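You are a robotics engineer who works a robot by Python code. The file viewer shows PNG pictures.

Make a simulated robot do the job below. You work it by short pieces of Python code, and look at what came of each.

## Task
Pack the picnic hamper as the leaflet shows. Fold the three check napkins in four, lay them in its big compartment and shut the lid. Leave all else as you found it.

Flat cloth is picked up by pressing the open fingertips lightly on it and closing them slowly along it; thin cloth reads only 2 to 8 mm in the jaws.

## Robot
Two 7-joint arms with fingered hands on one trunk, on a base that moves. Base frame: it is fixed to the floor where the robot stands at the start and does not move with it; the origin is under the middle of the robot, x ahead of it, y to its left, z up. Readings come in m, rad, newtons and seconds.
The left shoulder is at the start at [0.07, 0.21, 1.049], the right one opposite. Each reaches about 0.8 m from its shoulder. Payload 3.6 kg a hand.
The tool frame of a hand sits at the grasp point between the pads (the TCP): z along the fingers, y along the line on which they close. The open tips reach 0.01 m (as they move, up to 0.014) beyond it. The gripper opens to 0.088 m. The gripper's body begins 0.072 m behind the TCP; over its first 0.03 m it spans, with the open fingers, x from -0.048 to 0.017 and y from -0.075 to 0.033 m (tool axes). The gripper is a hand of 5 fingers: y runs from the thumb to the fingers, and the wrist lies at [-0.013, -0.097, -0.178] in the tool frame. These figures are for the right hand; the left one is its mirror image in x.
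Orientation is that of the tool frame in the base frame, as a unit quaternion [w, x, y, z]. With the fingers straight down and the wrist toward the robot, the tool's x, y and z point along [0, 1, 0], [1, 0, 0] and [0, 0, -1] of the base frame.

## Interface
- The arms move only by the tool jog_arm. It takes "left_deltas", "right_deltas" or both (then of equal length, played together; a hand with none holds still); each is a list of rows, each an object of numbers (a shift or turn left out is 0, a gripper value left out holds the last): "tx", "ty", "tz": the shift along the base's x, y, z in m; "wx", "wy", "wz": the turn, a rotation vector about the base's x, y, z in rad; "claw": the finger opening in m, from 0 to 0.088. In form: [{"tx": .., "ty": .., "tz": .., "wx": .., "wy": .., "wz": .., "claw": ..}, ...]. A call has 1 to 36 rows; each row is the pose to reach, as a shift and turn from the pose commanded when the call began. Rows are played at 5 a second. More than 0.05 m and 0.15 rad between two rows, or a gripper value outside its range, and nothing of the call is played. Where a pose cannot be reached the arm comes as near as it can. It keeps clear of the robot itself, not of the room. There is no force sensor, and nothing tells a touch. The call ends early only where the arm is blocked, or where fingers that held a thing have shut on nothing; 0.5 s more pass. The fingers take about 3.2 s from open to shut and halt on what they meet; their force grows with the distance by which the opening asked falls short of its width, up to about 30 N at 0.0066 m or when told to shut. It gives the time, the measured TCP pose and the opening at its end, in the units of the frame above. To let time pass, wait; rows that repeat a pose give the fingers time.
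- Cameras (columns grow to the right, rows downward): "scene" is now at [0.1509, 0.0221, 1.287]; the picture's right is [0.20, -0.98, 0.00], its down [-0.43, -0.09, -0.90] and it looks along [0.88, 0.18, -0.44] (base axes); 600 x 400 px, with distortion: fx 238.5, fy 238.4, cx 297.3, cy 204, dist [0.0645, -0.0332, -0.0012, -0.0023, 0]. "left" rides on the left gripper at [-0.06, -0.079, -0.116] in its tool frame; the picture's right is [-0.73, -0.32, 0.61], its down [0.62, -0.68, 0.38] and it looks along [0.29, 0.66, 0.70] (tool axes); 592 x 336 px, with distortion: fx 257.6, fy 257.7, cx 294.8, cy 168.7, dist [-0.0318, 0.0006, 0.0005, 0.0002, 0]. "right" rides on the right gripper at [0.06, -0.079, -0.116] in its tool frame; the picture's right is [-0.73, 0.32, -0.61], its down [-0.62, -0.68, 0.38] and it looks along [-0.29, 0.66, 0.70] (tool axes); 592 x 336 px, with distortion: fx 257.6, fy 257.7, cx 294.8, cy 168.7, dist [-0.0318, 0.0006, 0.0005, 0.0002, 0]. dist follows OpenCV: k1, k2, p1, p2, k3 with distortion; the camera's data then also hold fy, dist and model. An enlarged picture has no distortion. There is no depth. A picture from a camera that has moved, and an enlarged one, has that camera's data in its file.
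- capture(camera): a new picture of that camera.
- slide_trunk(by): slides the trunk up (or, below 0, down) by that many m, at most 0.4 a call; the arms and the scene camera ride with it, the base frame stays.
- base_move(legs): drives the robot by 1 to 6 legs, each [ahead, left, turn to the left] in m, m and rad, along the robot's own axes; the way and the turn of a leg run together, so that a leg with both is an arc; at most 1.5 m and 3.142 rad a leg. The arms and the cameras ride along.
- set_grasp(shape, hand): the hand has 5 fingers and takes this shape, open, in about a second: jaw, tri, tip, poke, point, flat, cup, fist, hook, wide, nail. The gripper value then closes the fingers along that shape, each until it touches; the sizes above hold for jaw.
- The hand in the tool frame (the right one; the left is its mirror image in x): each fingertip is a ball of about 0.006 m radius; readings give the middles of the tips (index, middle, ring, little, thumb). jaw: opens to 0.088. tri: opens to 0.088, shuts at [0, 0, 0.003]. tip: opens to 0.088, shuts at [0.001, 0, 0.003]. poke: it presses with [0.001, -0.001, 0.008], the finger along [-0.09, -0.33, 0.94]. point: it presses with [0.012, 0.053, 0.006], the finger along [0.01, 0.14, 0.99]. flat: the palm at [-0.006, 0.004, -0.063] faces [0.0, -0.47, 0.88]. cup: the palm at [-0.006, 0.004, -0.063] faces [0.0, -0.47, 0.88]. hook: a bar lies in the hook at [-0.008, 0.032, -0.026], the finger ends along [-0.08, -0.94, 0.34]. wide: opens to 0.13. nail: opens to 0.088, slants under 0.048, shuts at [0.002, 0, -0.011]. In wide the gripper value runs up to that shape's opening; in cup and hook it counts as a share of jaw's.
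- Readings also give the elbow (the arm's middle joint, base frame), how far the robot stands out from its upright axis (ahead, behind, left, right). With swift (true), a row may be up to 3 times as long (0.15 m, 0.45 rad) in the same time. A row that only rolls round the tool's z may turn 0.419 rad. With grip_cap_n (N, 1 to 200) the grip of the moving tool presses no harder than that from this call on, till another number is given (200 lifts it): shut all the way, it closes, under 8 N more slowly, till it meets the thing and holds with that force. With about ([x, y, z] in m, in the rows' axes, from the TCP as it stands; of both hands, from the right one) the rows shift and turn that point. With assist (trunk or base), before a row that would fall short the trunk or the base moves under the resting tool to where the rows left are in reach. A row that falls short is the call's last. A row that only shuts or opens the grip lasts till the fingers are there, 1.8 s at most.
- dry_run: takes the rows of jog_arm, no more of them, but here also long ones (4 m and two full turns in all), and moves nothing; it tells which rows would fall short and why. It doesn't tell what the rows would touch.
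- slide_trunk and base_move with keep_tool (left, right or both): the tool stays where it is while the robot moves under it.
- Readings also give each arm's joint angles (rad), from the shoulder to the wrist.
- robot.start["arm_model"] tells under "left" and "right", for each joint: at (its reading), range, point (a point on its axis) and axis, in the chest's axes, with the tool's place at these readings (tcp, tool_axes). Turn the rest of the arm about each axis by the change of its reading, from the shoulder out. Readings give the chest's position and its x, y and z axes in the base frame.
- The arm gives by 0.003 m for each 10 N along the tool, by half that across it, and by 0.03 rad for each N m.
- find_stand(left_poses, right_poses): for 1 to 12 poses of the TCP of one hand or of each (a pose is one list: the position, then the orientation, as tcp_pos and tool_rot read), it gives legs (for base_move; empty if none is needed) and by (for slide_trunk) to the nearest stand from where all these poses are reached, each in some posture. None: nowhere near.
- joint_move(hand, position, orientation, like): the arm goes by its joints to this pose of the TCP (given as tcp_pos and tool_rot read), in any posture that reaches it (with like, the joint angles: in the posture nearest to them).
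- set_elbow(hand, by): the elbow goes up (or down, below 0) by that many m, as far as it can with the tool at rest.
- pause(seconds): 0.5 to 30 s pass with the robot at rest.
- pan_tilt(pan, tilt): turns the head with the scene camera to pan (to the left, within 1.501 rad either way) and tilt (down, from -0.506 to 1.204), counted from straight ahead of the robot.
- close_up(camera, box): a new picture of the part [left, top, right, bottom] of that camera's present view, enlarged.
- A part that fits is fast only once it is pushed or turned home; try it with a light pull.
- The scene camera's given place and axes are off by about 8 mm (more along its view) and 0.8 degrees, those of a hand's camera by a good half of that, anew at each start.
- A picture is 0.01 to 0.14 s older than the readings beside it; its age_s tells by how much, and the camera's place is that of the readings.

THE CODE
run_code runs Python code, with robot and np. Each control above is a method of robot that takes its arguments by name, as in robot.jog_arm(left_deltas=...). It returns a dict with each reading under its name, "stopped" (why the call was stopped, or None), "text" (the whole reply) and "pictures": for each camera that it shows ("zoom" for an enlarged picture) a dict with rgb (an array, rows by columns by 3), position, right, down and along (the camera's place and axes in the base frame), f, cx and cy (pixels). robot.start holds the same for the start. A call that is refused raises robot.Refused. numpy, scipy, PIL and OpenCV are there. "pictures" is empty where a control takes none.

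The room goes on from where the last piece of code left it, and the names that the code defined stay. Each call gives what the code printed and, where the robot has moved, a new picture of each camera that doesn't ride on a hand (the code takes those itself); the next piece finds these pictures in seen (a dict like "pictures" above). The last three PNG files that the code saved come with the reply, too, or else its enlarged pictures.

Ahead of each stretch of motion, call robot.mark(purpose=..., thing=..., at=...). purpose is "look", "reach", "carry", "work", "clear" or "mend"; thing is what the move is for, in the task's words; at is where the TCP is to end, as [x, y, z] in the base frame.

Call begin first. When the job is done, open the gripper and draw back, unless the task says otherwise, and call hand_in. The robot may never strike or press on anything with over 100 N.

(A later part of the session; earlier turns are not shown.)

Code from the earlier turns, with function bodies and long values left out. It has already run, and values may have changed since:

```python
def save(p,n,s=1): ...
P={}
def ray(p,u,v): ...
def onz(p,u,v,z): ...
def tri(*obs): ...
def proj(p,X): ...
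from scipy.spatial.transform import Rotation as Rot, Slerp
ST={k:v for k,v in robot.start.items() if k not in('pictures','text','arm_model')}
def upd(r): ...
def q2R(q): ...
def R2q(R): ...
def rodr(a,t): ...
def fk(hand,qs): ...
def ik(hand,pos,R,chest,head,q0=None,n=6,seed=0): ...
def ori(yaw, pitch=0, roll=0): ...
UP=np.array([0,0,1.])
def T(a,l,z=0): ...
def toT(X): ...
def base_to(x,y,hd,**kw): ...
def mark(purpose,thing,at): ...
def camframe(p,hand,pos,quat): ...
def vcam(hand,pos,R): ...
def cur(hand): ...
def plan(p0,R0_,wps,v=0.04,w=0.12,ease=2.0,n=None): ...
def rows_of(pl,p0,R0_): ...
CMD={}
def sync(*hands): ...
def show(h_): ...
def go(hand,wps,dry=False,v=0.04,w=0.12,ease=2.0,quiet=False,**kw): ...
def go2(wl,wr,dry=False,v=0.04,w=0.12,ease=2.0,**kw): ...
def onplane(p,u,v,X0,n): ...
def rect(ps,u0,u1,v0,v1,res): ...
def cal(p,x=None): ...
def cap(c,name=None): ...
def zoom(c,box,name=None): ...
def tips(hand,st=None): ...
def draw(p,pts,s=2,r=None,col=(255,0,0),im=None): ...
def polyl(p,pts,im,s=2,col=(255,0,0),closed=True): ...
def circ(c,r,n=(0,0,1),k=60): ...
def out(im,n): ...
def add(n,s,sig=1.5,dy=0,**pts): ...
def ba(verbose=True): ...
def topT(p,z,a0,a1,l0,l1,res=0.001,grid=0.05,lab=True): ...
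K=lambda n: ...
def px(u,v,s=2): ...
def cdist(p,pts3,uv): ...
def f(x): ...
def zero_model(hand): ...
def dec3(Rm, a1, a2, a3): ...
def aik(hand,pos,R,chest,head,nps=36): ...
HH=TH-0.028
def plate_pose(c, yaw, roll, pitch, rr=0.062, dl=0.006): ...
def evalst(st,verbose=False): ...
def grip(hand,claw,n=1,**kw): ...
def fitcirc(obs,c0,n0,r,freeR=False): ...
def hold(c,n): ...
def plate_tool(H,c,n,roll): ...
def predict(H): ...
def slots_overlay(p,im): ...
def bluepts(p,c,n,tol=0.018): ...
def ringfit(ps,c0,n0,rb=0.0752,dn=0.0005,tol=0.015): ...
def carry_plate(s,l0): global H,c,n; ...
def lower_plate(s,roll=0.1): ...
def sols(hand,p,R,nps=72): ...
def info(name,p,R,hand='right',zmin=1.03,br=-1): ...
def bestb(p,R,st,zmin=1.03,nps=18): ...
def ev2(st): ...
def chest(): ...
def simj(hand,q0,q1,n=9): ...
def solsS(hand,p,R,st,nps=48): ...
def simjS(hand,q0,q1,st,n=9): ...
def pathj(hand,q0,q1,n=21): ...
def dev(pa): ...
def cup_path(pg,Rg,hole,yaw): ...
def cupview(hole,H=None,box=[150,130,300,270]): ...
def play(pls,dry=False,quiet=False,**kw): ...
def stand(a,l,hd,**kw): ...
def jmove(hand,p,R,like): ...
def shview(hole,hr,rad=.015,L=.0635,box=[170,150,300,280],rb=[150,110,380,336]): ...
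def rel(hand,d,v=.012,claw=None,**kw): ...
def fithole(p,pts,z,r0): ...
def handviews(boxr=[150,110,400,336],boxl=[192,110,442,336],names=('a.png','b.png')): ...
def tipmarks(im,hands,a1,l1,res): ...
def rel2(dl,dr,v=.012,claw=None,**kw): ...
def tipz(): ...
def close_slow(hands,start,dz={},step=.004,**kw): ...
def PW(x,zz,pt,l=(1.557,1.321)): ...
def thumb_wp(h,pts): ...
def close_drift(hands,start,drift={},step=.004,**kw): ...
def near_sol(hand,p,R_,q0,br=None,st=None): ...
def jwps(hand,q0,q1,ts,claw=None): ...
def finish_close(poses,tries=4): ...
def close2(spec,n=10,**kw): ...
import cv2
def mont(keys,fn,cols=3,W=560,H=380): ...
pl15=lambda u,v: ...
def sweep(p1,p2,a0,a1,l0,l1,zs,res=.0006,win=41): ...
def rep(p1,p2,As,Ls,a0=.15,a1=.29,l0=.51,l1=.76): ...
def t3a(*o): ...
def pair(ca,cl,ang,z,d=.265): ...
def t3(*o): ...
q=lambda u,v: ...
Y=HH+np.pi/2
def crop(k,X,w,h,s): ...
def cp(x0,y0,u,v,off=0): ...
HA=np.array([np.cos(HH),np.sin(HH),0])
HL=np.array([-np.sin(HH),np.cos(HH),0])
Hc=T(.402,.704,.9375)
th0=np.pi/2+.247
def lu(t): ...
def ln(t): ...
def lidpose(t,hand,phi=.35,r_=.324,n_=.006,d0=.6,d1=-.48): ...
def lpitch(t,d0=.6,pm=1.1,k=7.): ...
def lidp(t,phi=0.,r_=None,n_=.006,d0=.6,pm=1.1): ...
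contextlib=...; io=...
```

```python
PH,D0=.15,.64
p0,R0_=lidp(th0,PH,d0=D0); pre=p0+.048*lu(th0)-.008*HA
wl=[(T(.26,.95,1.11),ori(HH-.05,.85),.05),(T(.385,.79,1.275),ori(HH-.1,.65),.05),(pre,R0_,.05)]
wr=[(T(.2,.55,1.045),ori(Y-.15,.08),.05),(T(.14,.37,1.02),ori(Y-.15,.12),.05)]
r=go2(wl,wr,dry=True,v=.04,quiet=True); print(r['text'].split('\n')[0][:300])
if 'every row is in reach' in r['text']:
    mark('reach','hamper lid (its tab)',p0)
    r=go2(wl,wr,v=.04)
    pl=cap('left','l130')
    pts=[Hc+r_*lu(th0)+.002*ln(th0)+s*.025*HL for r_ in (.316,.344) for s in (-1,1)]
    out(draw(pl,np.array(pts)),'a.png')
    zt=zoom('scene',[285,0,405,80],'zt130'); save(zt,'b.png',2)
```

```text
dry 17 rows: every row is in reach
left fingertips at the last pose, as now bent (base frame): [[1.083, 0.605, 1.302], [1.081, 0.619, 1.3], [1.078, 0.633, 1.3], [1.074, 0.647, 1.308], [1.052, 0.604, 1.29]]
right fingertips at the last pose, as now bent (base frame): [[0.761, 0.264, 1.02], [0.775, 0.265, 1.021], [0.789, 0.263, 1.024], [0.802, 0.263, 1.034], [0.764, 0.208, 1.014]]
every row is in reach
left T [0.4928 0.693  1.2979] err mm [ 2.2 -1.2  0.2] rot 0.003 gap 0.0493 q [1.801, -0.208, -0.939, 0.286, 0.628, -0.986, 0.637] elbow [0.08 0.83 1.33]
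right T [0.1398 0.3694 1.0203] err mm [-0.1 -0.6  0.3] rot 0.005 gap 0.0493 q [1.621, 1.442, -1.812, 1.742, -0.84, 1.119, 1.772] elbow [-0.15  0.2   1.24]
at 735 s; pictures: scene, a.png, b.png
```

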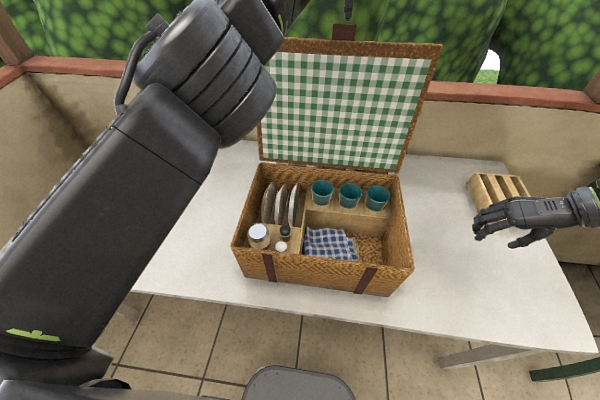

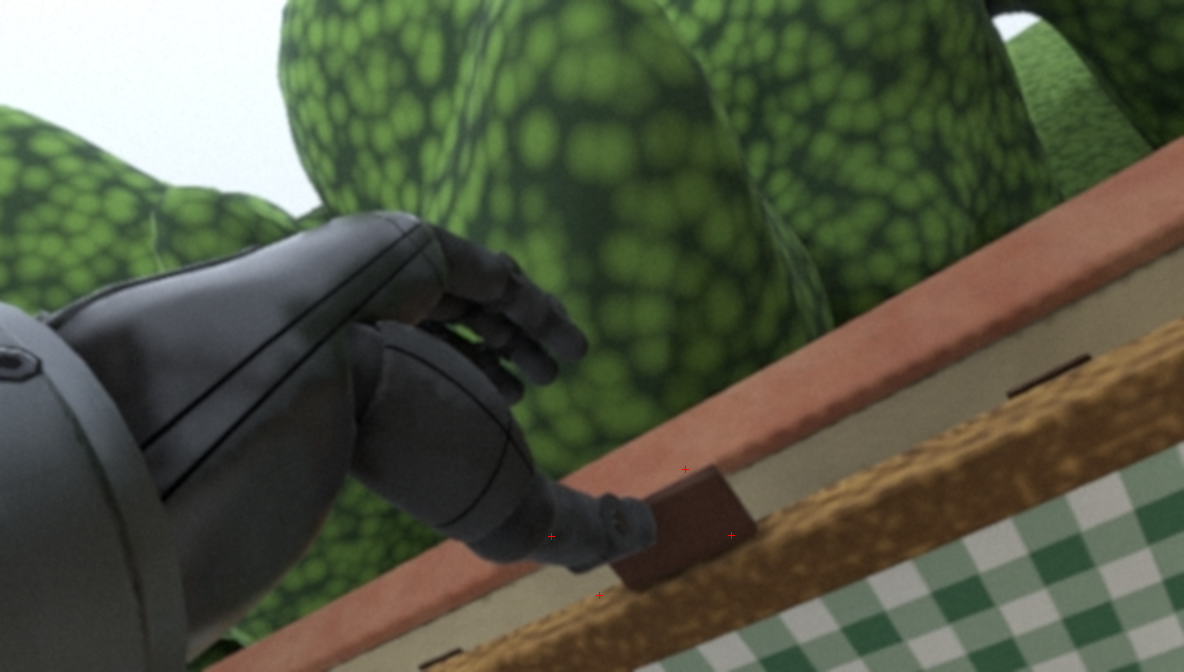

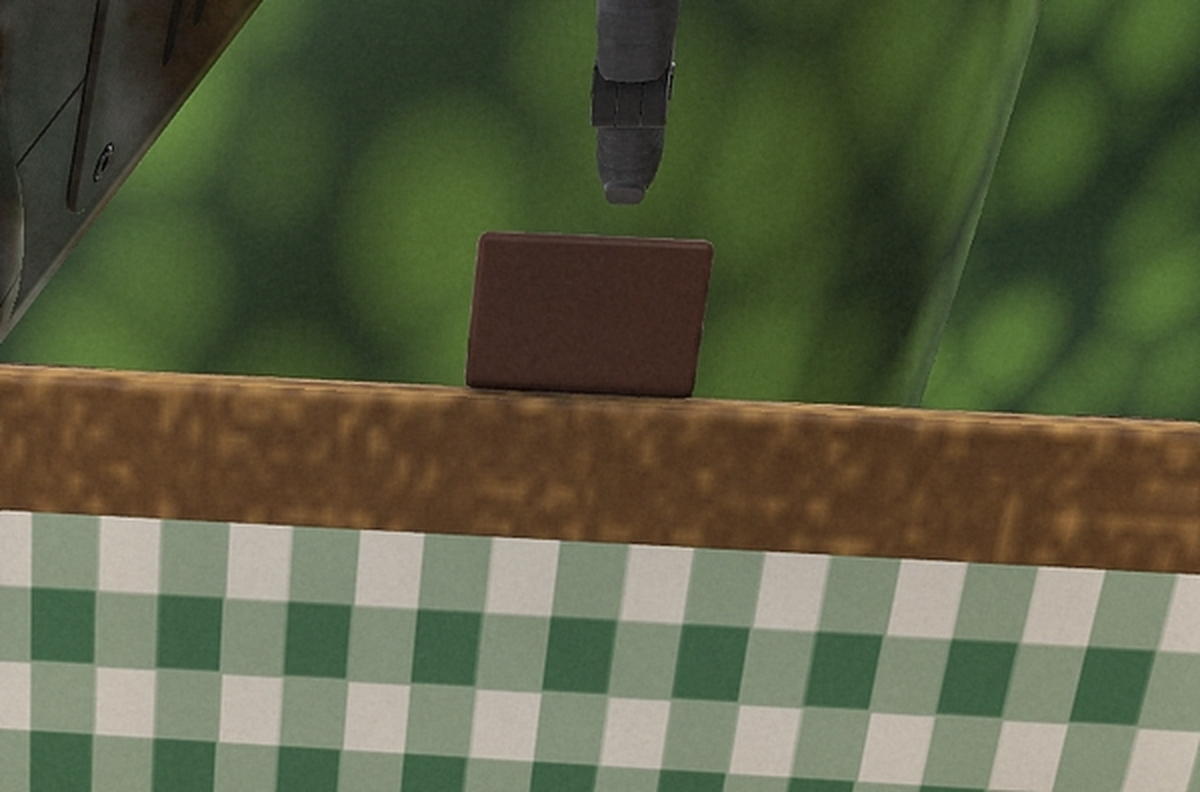

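```python
L,Z=P['l130'],P['zt130']
zl=zoom('left',[270,215,400,310],'zl130'); out(cv2.resize(draw(zl,tips('left')[[4]],s=1,r=.006),None,fx=2.4,fy=2.4,interpolation=cv2.INTER_CUBIC),'a.png'); print(zl['rgb'].shape)
out(draw(Z,tips('left')[[4]],r=.006),'b.png')
print('tips',[toT(t).round(4).tolist() for t in tips('left')])
print('TR',t3a((Z,*px(712,243)),(L,*px(716,467))))
print('BR',t3a((Z,*px(692,396)),(L,*px(757,531))))
print('BL',t3a((Z,*px(468,385)),(L,*px(632,592))))
print(toT(L['position']),toT(Z['position']))
```

```text
(335, 592, 3)
tips [[0.5226, 0.6896, 1.3072], [0.5228, 0.7033, 1.3049], [0.522, 0.7179, 1.3067], [0.5187, 0.7316, 1.3136], [0.4639, 0.6908, 1.2838]]
TR (array([0.49 , 0.674, 1.268]), [0.003, 0.003])
BR (array([0.483, 0.674, 1.242]), [0.0022, 0.0022])
BL (array([0.486, 0.723, 1.241]), [0.0032, 0.0032])
[0.3754 0.6441 1.3834] [-0.1448  0.7243  1.4428]
at 735 s; pictures: a.png, b.png
```

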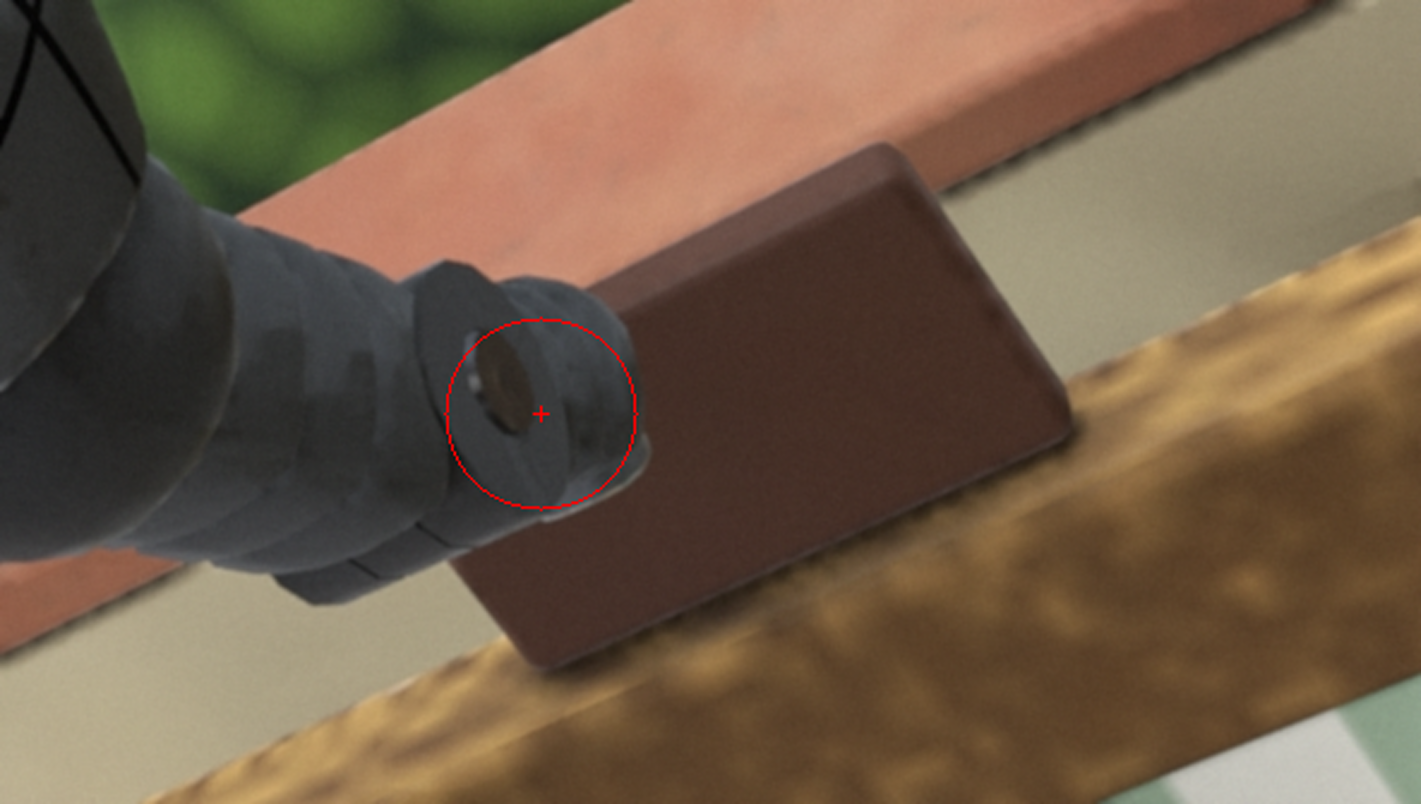

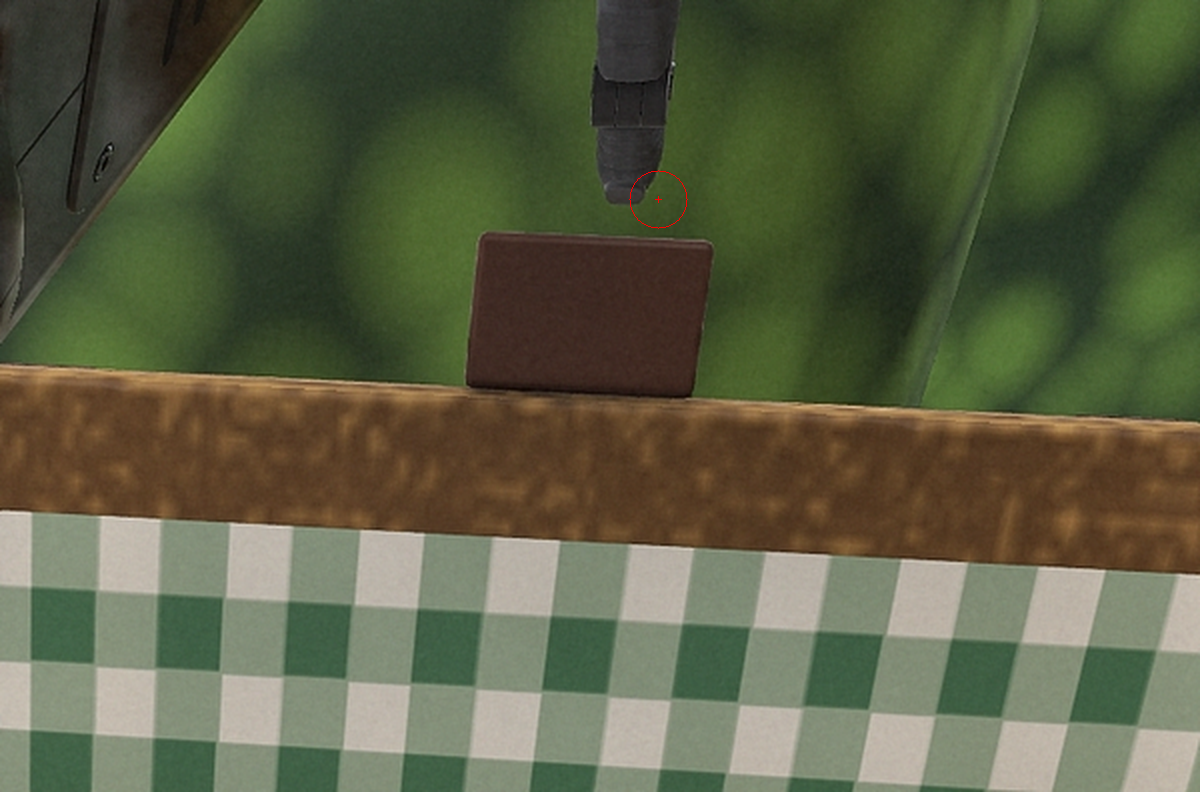

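```python
q=lambda u,v: px(u,v,2.4); Lz=P['zl130']; du,dv=32,21
for nm,s_,l_ in [('TR inner',(711,247),(897,180)),('BR',(692,396),(1070,432)),('BL',(468,385),(543,668))]:
    print(nm,t3a((Z,*px(s_[0]+du,s_[1]+dv)),(Lz,*q(*l_))))
Ptr,_=tri((Z,*px(711+du,247+dv)),(Lz,*q(897,180)))
o=onplane(Lz,*q(885,143),Ptr,lu(th0)); print('tab thickness',(o-Ptr)@ln(th0))
Pbr,_=tri((Z,*px(692+du,396+dv)),(Lz,*q(1070,432)))
for uv in [(1200,445),(1200,320)]:
    o=onplane(Lz,*q(*uv),Pbr,lu(th0)); print('lid face offset from the tab inner face',round((o-Pbr)@ln(th0),4))
for X in (Ptr,Pbr): print('r,n,l',round((X-Hc)@lu(th0),4),round((X-Hc)@ln(th0),4),round((X-Hc)@HL,4))
```

```text
TR inner (array([0.487, 0.671, 1.267]), [0.0012, 0.0012])
BR (array([0.482, 0.671, 1.24 ]), [0.002, 0.002])
BL (array([0.484, 0.719, 1.24 ]), [0.0012, 0.0012])
tab thickness 0.00606838369372062
lid face offset from the tab inner face -0.0057
lid face offset from the tab inner face 0.0063
r,n,l 0.3402 0.0029 -0.031
r,n,l 0.3136 0.0044 -0.0312
at 735 s; pictures: none, as the robot has not moved
```

```python
def lidp2(t):
    f=min(max(t,0)/th0,1); r_=.317+.005*f; n_=.006-.001*f
    return Hc+r_*lu(t)+n_*ln(t)-.0125*HL, Rot.from_rotvec(-PH*ln(t))*ori(HH,lpitch(t,D0,1.1))
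p0,R0_=lidp2(th0)
w1=[(p0+.022*lu(th0)-.002*HA,R0_,.036,.012),(p0,R0_,.026,.008)]
ts=np.linspace(th0,1.3,6)[1:]; w2=[lidp2(t)+(.026,.014) for t in ts]
w3=[lidp2(t)+(.024,.022) for t in np.linspace(1.3,0,10)[1:]]
with contextlib.redirect_stdout(io.StringIO()): r=go('left',w1+w2+w3,dry=True,quiet=True)
print(r['text'].split('\n')[0][:300])
if 'every row is in reach' in r['text']:
    r=go('left',w1)
    zl=zoom('left',[230,130,400,290],'zl131'); out(cv2.resize(zl['rgb'],None,fx=1.6,fy=1.6),'a.png')
    if r['ok']:
        mark('work','hamper lid (shut it)',lidp2(0)[0])
        r=go('left',w2)
        zl=zoom('left',[230,130,400,290],'zl132'); out(cv2.resize(zl['rgb'],None,fx=1.6,fy=1.6),'b.png')
```

```text
left hand would fall short: row 21, 22, 23, 24, 25, 26, 27, 28, 29, 30, 31, 32, 33, 34, 35, 36 (row 21: joint 3, 6, 7 at its end (1 is at the shoulder); short by 0.008 m and 0.017 rad; another posture of the arm reaches the last pose; with assist the robot looks for a place from which the rows are i
at 735 s; pictures: scene
```

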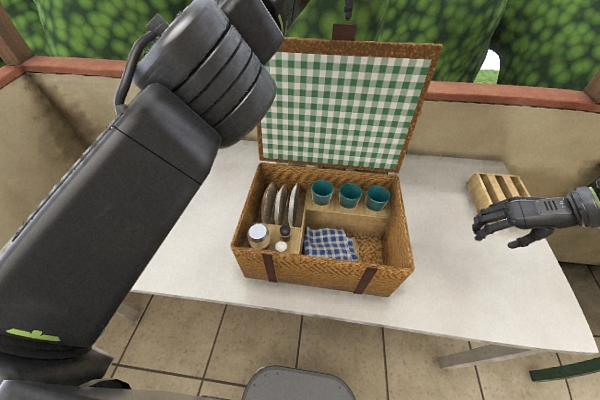

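```python
def mk(ph0,ph1,d0,pm,k=7.):
    def f(t):
        g=min(max(t,0)/th0,1); r_=.317+.005*g; n_=.006-.001*g
        ph=np.interp(t,[0,1.2,th0],[ph1,ph1,ph0])
        return Hc+r_*lu(t)+n_*ln(t)-.0125*HL, Rot.from_rotvec(-ph*ln(t))*ori(HH,lpitch(t,d0,pm,k))
    return f
def arcs(f):
    p0,R0_=f(th0)
    w1=[(p0+.022*lu(th0)-.002*HA,R0_,.036,.012),(p0,R0_,.026,.008)]
    w2=[f(t)+(.026,.014) for t in np.linspace(th0,1.3,6)[1:]]
    w3=[f(t)+(.024,.022) for t in np.linspace(1.3,0,10)[1:]]
    return w1,w2,w3
res={}
for a in [(.15,.15,.72,1.1,12),(.1,0,.7,1.1,12),(0,0,.72,1.15,12),(0,-.15,.72,1.15,12),(.3,.3,.72,1.15,12),(.15,.15,.8,1.2,12),(0,0,.8,1.2,12),(-.1,-.2,.8,1.2,12)]:
    w1,w2,w3=arcs(mk(*a))
    with contextlib.redirect_stdout(io.StringIO()): r=go('left',w1+w2+w3,dry=True,quiet=True)
    print(a,r['text'].split('\n')[0][:260])
```

```text
(0.15, 0.15, 0.72, 1.1, 12) left hand would fall short: row 20, 21, 22, 23, 24, 25, 26, 27, 28, 29, 30, 31, 32, 33, 34, 35, 36 (row 20: joint 3, 6 at its end (1 is at the shoulder); short by 0.012 m and 0.017 rad; another posture of the arm reaches the last pose; with assist the robot lo
(0.1, 0, 0.7, 1.1, 12) left hand would fall short: row 20, 21, 22, 23, 24, 25, 26, 27, 28, 29, 30, 31, 32, 33, 34, 35, 36 (row 20: the arm would meet the robot's body; short by 0.007 m and 0.0 rad; another posture of the arm reaches the last pose; with assist the robot looks for a p
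(0, 0, 0.72, 1.15, 12) left hand would fall short: row 20, 21, 22, 23, 24, 25, 26, 27, 28, 29, 30, 31, 32, 33, 34, 35, 36 (row 20: joint 3, 6 at its end (1 is at the shoulder); short by 0.019 m and 0.035 rad; another posture of the arm reaches the last pose; with assist the robot lo
(0, -0.15, 0.72, 1.15, 12) left hand would fall short: row 20, 21, 22, 23, 24, 25, 26, 27, 28, 29, 30, 31, 32, 33, 34, 35, 36 (row 20: the arm would meet the robot's body; short by 0.023 m and 0.035 rad; another posture of the arm reaches the last pose; with assist the robot looks for a
(0.3, 0.3, 0.72, 1.15, 12) every row is in reach
(0.15, 0.15, 0.8, 1.2, 12) every row is in reach
(0, 0, 0.8, 1.2, 12) left hand would fall short: row 19, 20, 21, 22, 23, 24, 25, 26, 27, 28, 29, 30, 31, 32, 33, 34, 35, 36 (row 19: joint 3, 6 at its end (1 is at the shoulder); short by 0.018 m and 0.035 rad; another posture of the arm reaches the last pose; with assist the robo
(-0.1, -0.2, 0.8, 1.2, 12) left hand would fall short: row 19, 20, 21, 22, 23, 24, 25, 26, 27, 28, 29, 30, 31, 32, 33, 34, 35, 36 (row 19: joint 3, 6 at its end (1 is at the shoulder); short by 0.019 m and 0.052 rad; another posture of the arm reaches the last pose; with assist the robo
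at 735 s; pictures: scene
```

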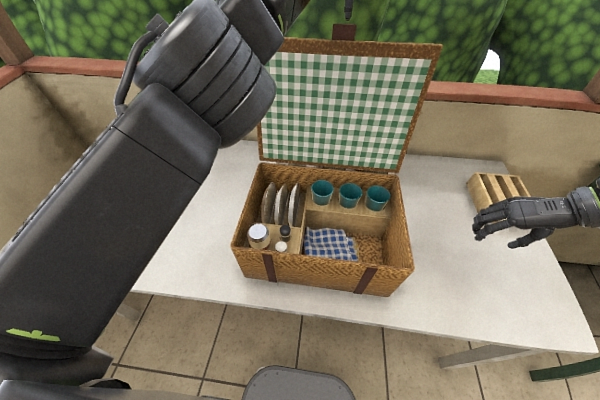

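```python
F=mk(.3,.3,.72,1.15,12); p0,R0_=F(th0)
w1=[(p0+.022*lu(th0)-.002*HA,R0_,.038,.012),(p0,R0_,.028,.008)]
w2=[F(t)+(.028,.014) for t in np.linspace(th0,1.35,6)[1:]]
w3=[F(t)+(.025,.022) for t in np.linspace(1.35,0,10)[1:]]
with contextlib.redirect_stdout(io.StringIO()): r=go('left',w1+w2+w3,dry=True,quiet=True)
print(r['text'].split('\n')[0][:300])
if 'every row is in reach' in r['text']:
    r=go('left',w1)
    zl=zoom('left',[230,130,400,290],'zl131'); out(cv2.resize(zl['rgb'],None,fx=1.6,fy=1.6),'a.png')
    if r['ok']:
        mark('work','hamper lid (shut it)',F(0)[0])
        r=go('left',w2)
        zl=zoom('left',[230,130,400,290],'zl132'); out(cv2.resize(zl['rgb'],None,fx=1.6,fy=1.6),'b.png')
        with contextlib.redirect_stdout(io.StringIO()): r=go('left',w3,dry=True,quiet=True)
        print(r['text'].split('\n')[0][:300])
```

```text
every row is in reach
left T [0.4856 0.6878 1.2485] err mm [ 0.6 -1.3 -0. ] rot 0.003 gap 0.0275 q [1.588, 0.04, -1.115, 0.864, 0.534, -1.051, 1.101] elbow [0.1  0.91 1.26]
left T [0.3366 0.6941 1.2518] err mm [-0.1  0.8  0.2] rot 0.004 gap 0.0275 q [1.372, 0.396, -1.262, 1.915, -0.077, -1.414, 1.59] elbow [0.09 1.01 1.2 ]
every row is in reach
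at 741 s; pictures: scene, a.png, b.png
```

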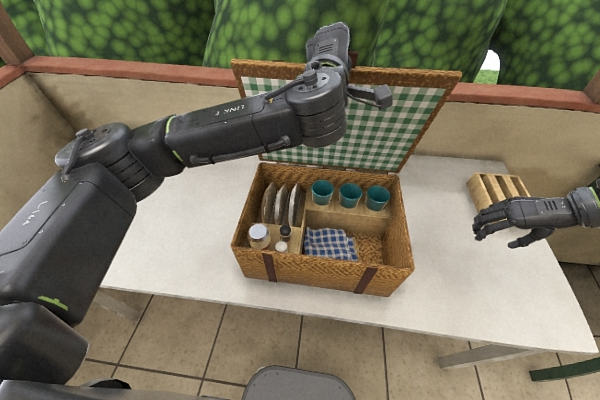

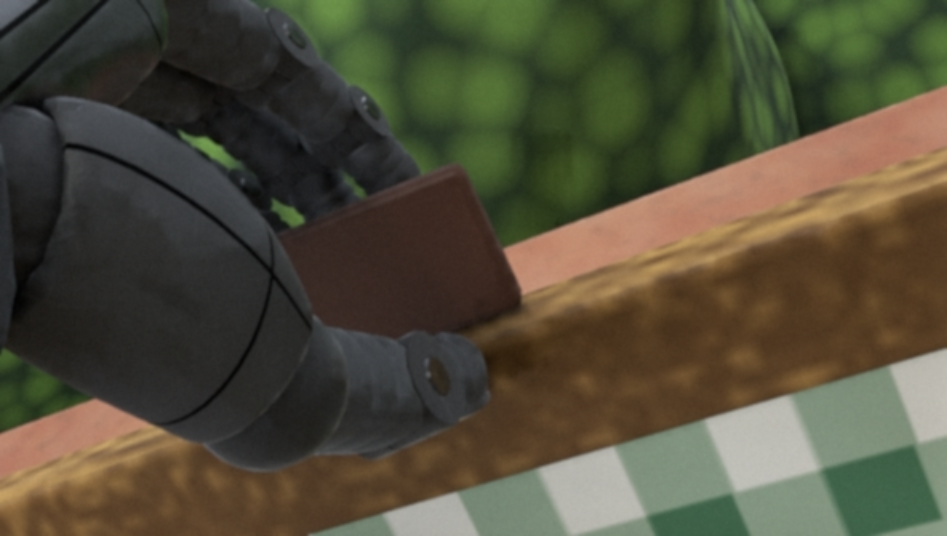

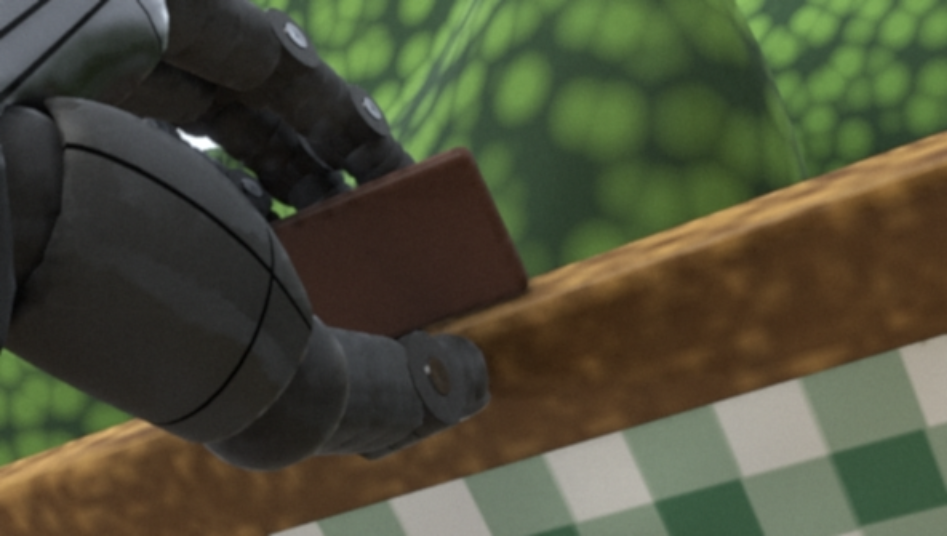

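```python
w3=[F(t)+(.025,.02) for t in np.linspace(1.35,.08,10)[1:]]
with contextlib.redirect_stdout(io.StringIO()): r=go('left',w3,dry=True,quiet=True)
print(r['text'].split('\n')[0][:300])
if 'every row is in reach' in r['text']:
    r=go('left',w3)
    pl=cap('left','l133'); save(pl,'a.png',2)
    zl=zoom('left',[230,130,400,290],'zl133'); out(cv2.resize(zl['rgb'],None,fx=1.6,fy=1.6),'b.png')
    print([toT(t).round(4).tolist() for t in tips('left')])
```

```text
every row is in reach
left T [0.0859 0.7008 0.969 ] err mm [-0.2  0.4  0.2] rot 0.004 gap 0.0235 q [0.098, 0.552, -1.306, 2.114, -1.585, -1.059, 1.695] elbow [-0.17  1.06  0.97]
[[0.0946, 0.693, 0.9833], [0.0988, 0.7063, 0.9834], [0.1012, 0.7205, 0.9864], [0.0972, 0.7354, 0.9918], [0.0808, 0.7011, 0.9514]]
at 746 s; pictures: scene, a.png, b.png
```

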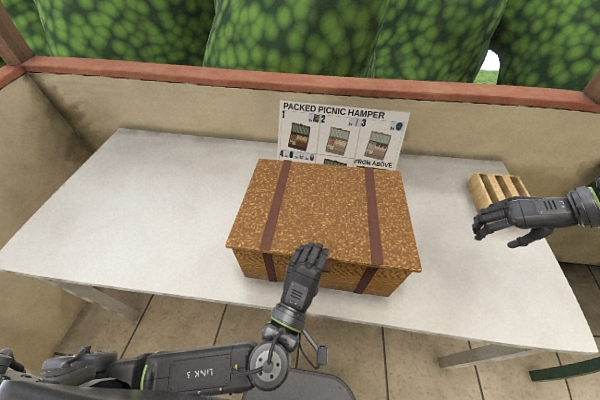

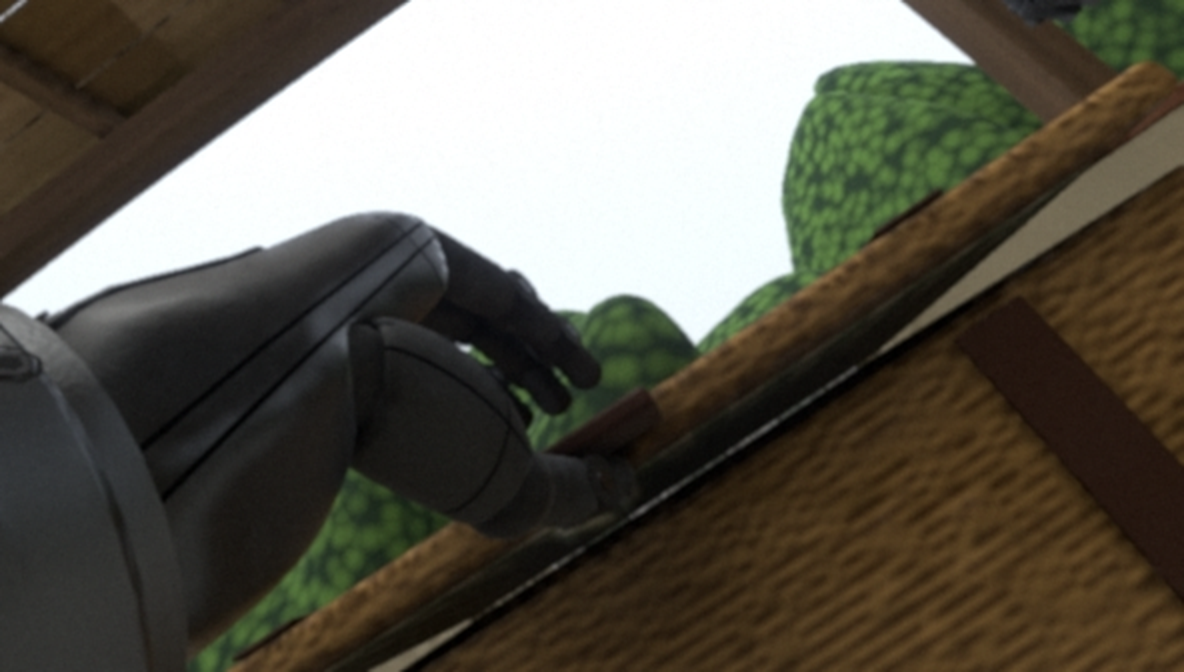

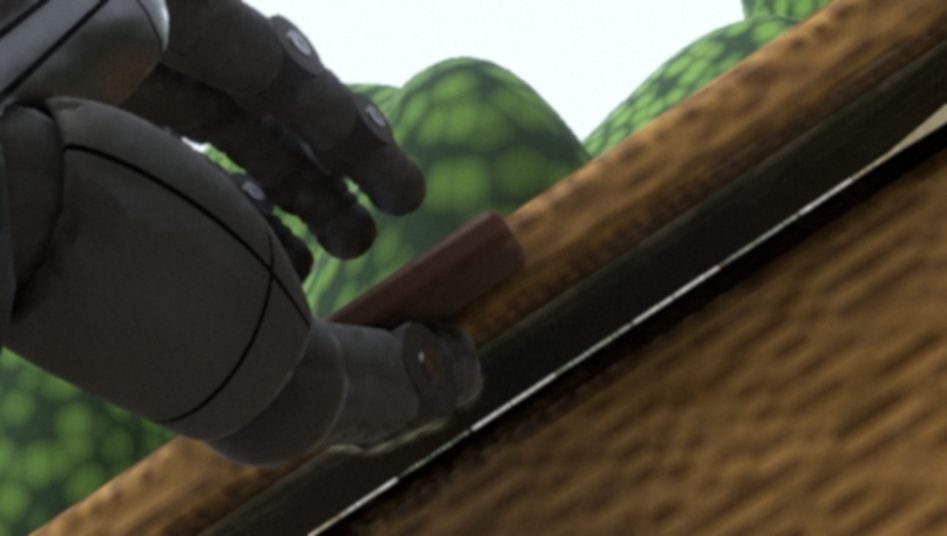

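```python
p_,R_=CMD['left'][:2]
wp=[(p_-.001*HA-.018*UP,R_,.025,.007),(p_-.001*HA-.0325*UP,R_,.025,.004)]
r=go('left',wp,dry=True,quiet=True)
if 'every row is in reach' in r['text']:
    mark('work','hamper lid (press it home)',wp[-1][0])
    r=go('left',wp)
    pl=cap('left','l134'); save(pl,'a.png',2)
    zl=zoom('left',[230,100,480,280],'zl134'); im=zl['rgb'].astype(float)/255; out(cv2.resize((im**.7*255).astype(np.uint8),None,fx=2,fy=2),'b.png')
    print([toT(t).round(4).tolist() for t in tips('left')],ST['left_finger_gap'])
```

```text
dry 9 rows: every row is in reach
left fingertips at the last pose, as now bent (base frame): [[0.674, 0.549, 0.951], [0.677, 0.563, 0.951], [0.676, 0.577, 0.953], [0.67, 0.592, 0.959], [0.659, 0.556, 0.919]]
left T [0.0849 0.7009 0.938 ] err mm [-0.3  0.5  1.7] rot 0.004 gap 0.0258 q [0.093, 0.539, -1.323, 2.002, -1.656, -1.079, 1.808] elbow [-0.17  1.06  0.97]
[[0.0935, 0.6934, 0.9544], [0.0978, 0.7055, 0.9551], [0.1001, 0.7207, 0.9554], [0.0961, 0.7356, 0.9608], [0.0803, 0.7023, 0.9189]] 0.0258
at 748 s; pictures: scene, a.png, b.png
```

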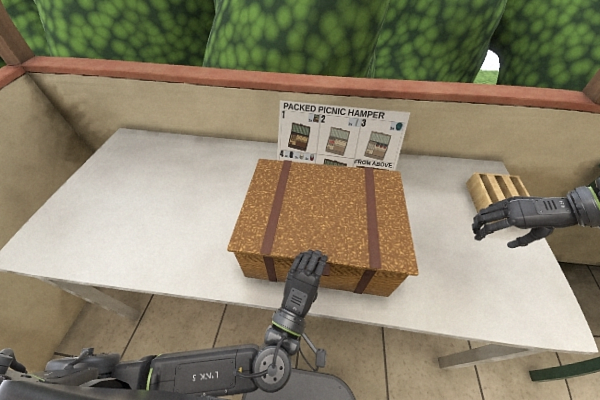

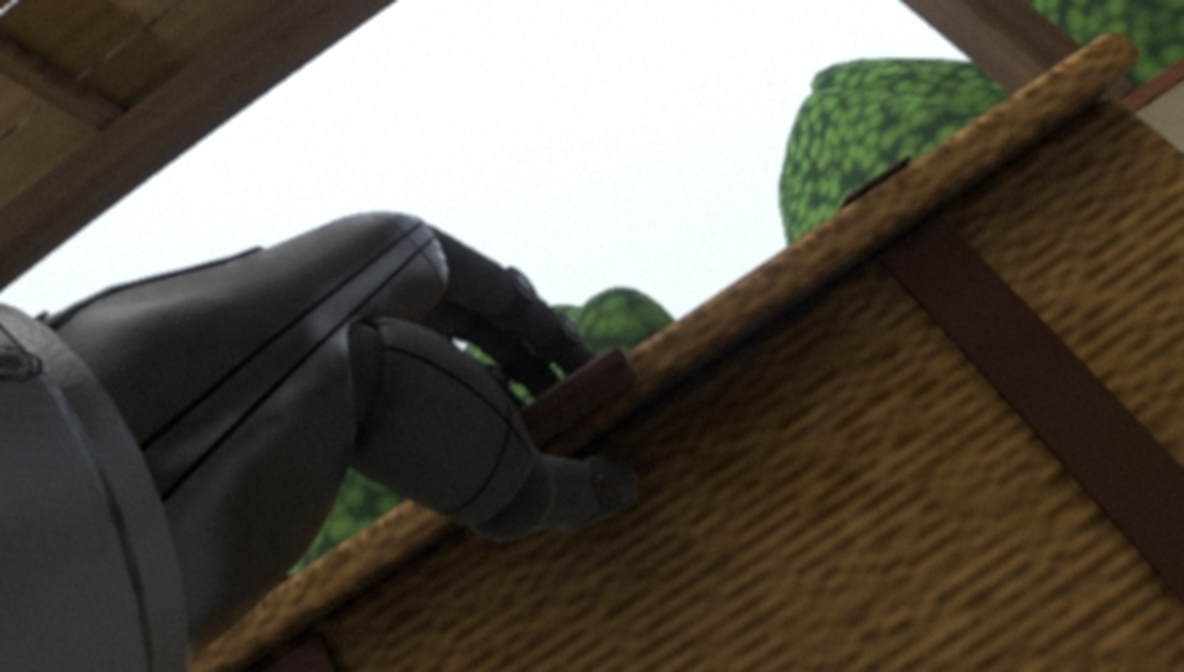

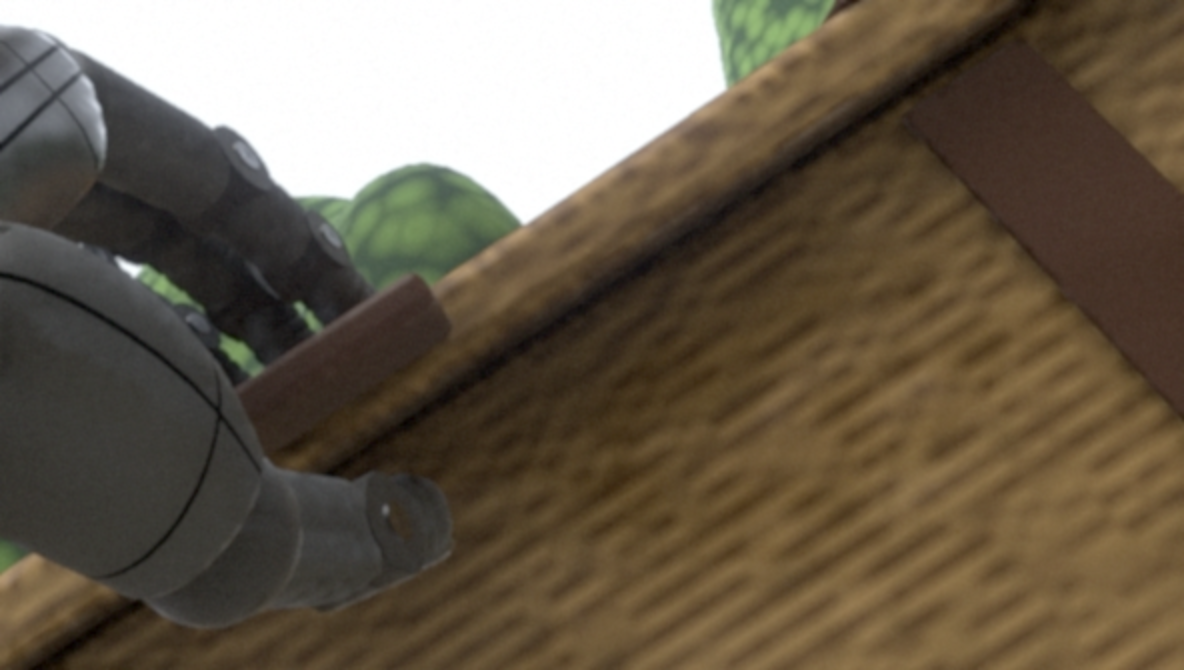

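```python
p_,R_=CMD['left'][:2]; t_=toT(p_)
wa=[(p_+.008*UP,R_,.04,.006),(T(t_[0]-.03,t_[1]+.04,t_[2]+.016),R_,.06,.015),(T(t_[0]-.045,t_[1]+.12,t_[2]+.025),R_,.088,.025)]
wb=[(T(.05,.93,.975),ori(HH-.2,1.05),.088,.03),(T(.075,1.07,.985),ori(HH-.1,.9),.088,.03)]
r=go('left',wa+wb,dry=True,quiet=True)
if 'every row is in reach' in r['text']:
    mark('clear','hamper lid',wb[-1][0])
    r=go('left',wa)
    pl=cap('left','l135'); save(pl,'a.png',2); print(toT(pl['position']))
    cl=proj(pl,np.array([T(.095,.72,.937)]))[0]; print(cl)
    zl=zoom('left',[max(0,cl[0]-110),max(0,cl[1]-65),min(592,cl[0]+110),min(336,cl[1]+65)],'zl135'); im=zl['rgb'].astype(float)/255; out(cv2.resize((im**.7*255).astype(np.uint8),None,fx=2,fy=2),'b.png')
```

```text
dry 19 rows: every row is in reach
left fingertips at the last pose, as now bent (base frame): [[0.617, 0.916, 0.999], [0.617, 0.93, 0.999], [0.613, 0.943, 1.0], [0.607, 0.956, 1.008], [0.592, 0.92, 0.968]]
left T [0.0401 0.821  0.9618] err mm [-0.   0.6  0.5] rot 0.004 gap 0.0813 q [-0.017, 0.983, -1.337, 2.264, -1.759, -1.194, 2.0] elbow [-0.2   1.17  1.05]
[-0.1102  0.8059  0.9363]
[432.0173 175.6993]
at 753 s; pictures: scene, a.png, b.png
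```

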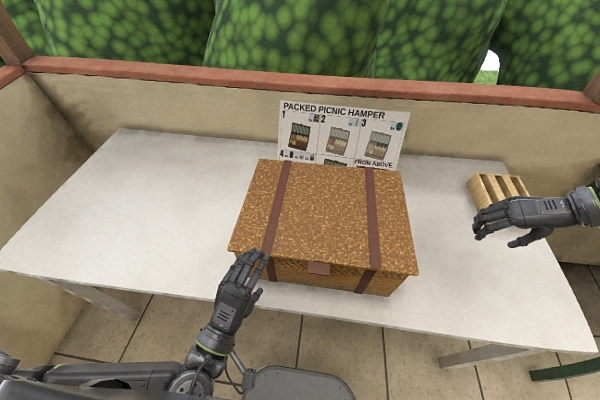

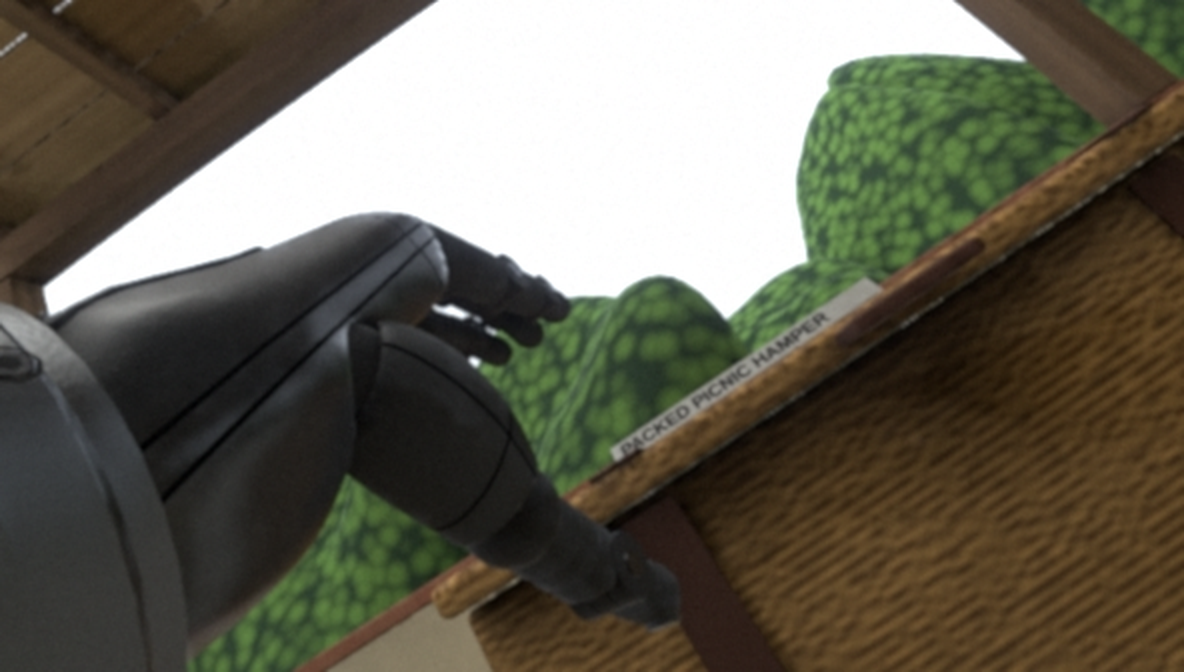

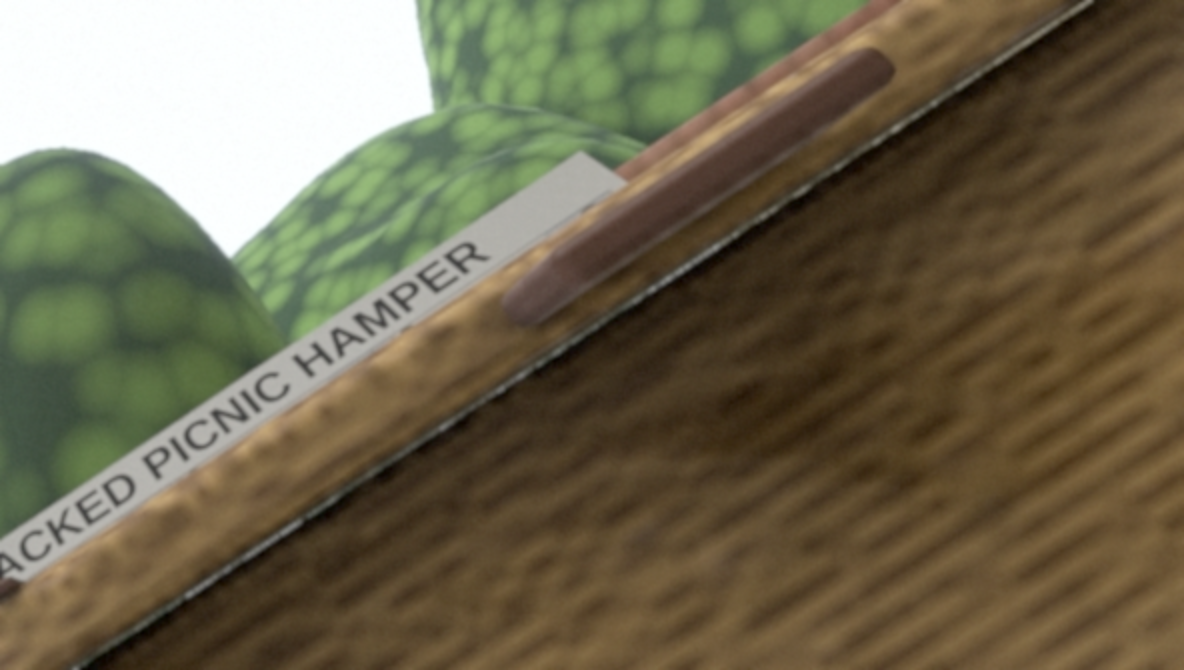

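```python
r=go('left',wb,dry=True,quiet=True)
if 'every row is in reach' in r['text']:
    r=go('left',wb)
ps=cap('scene','s136'); save(ps,'a.png',2)
z=zoom('scene',[205,90,445,305],'z136'); save(z,'b.png',2)
save(P['S0'],'c.png',2)
show('right')
```

```text
dry 11 rows: every row is in reach
left fingertips at the last pose, as now bent (base frame): [[0.634, 0.916, 1.022], [0.635, 0.93, 1.022], [0.634, 0.945, 1.024], [0.618, 0.957, 1.032], [0.572, 0.92, 0.945]]
left T [0.0753 1.0707 0.9852] err mm [0.2 0.8 0.2] rot 0.001 gap 0.0813 q [-0.059, 1.761, -1.222, 2.281, -1.449, -1.288, 2.616] elbow [-0.19  1.23  1.28]
right T [0.1396 0.3704 1.0207] err mm [-0.4  0.3  0.7] rot 0.005 gap 0.0493 q [1.62, 1.436, -1.813, 1.731, -0.834, 1.122, 1.768] elbow [-0.15  0.2   1.24]
at 760 s; pictures: scene, a.png, b.png, c.png
```

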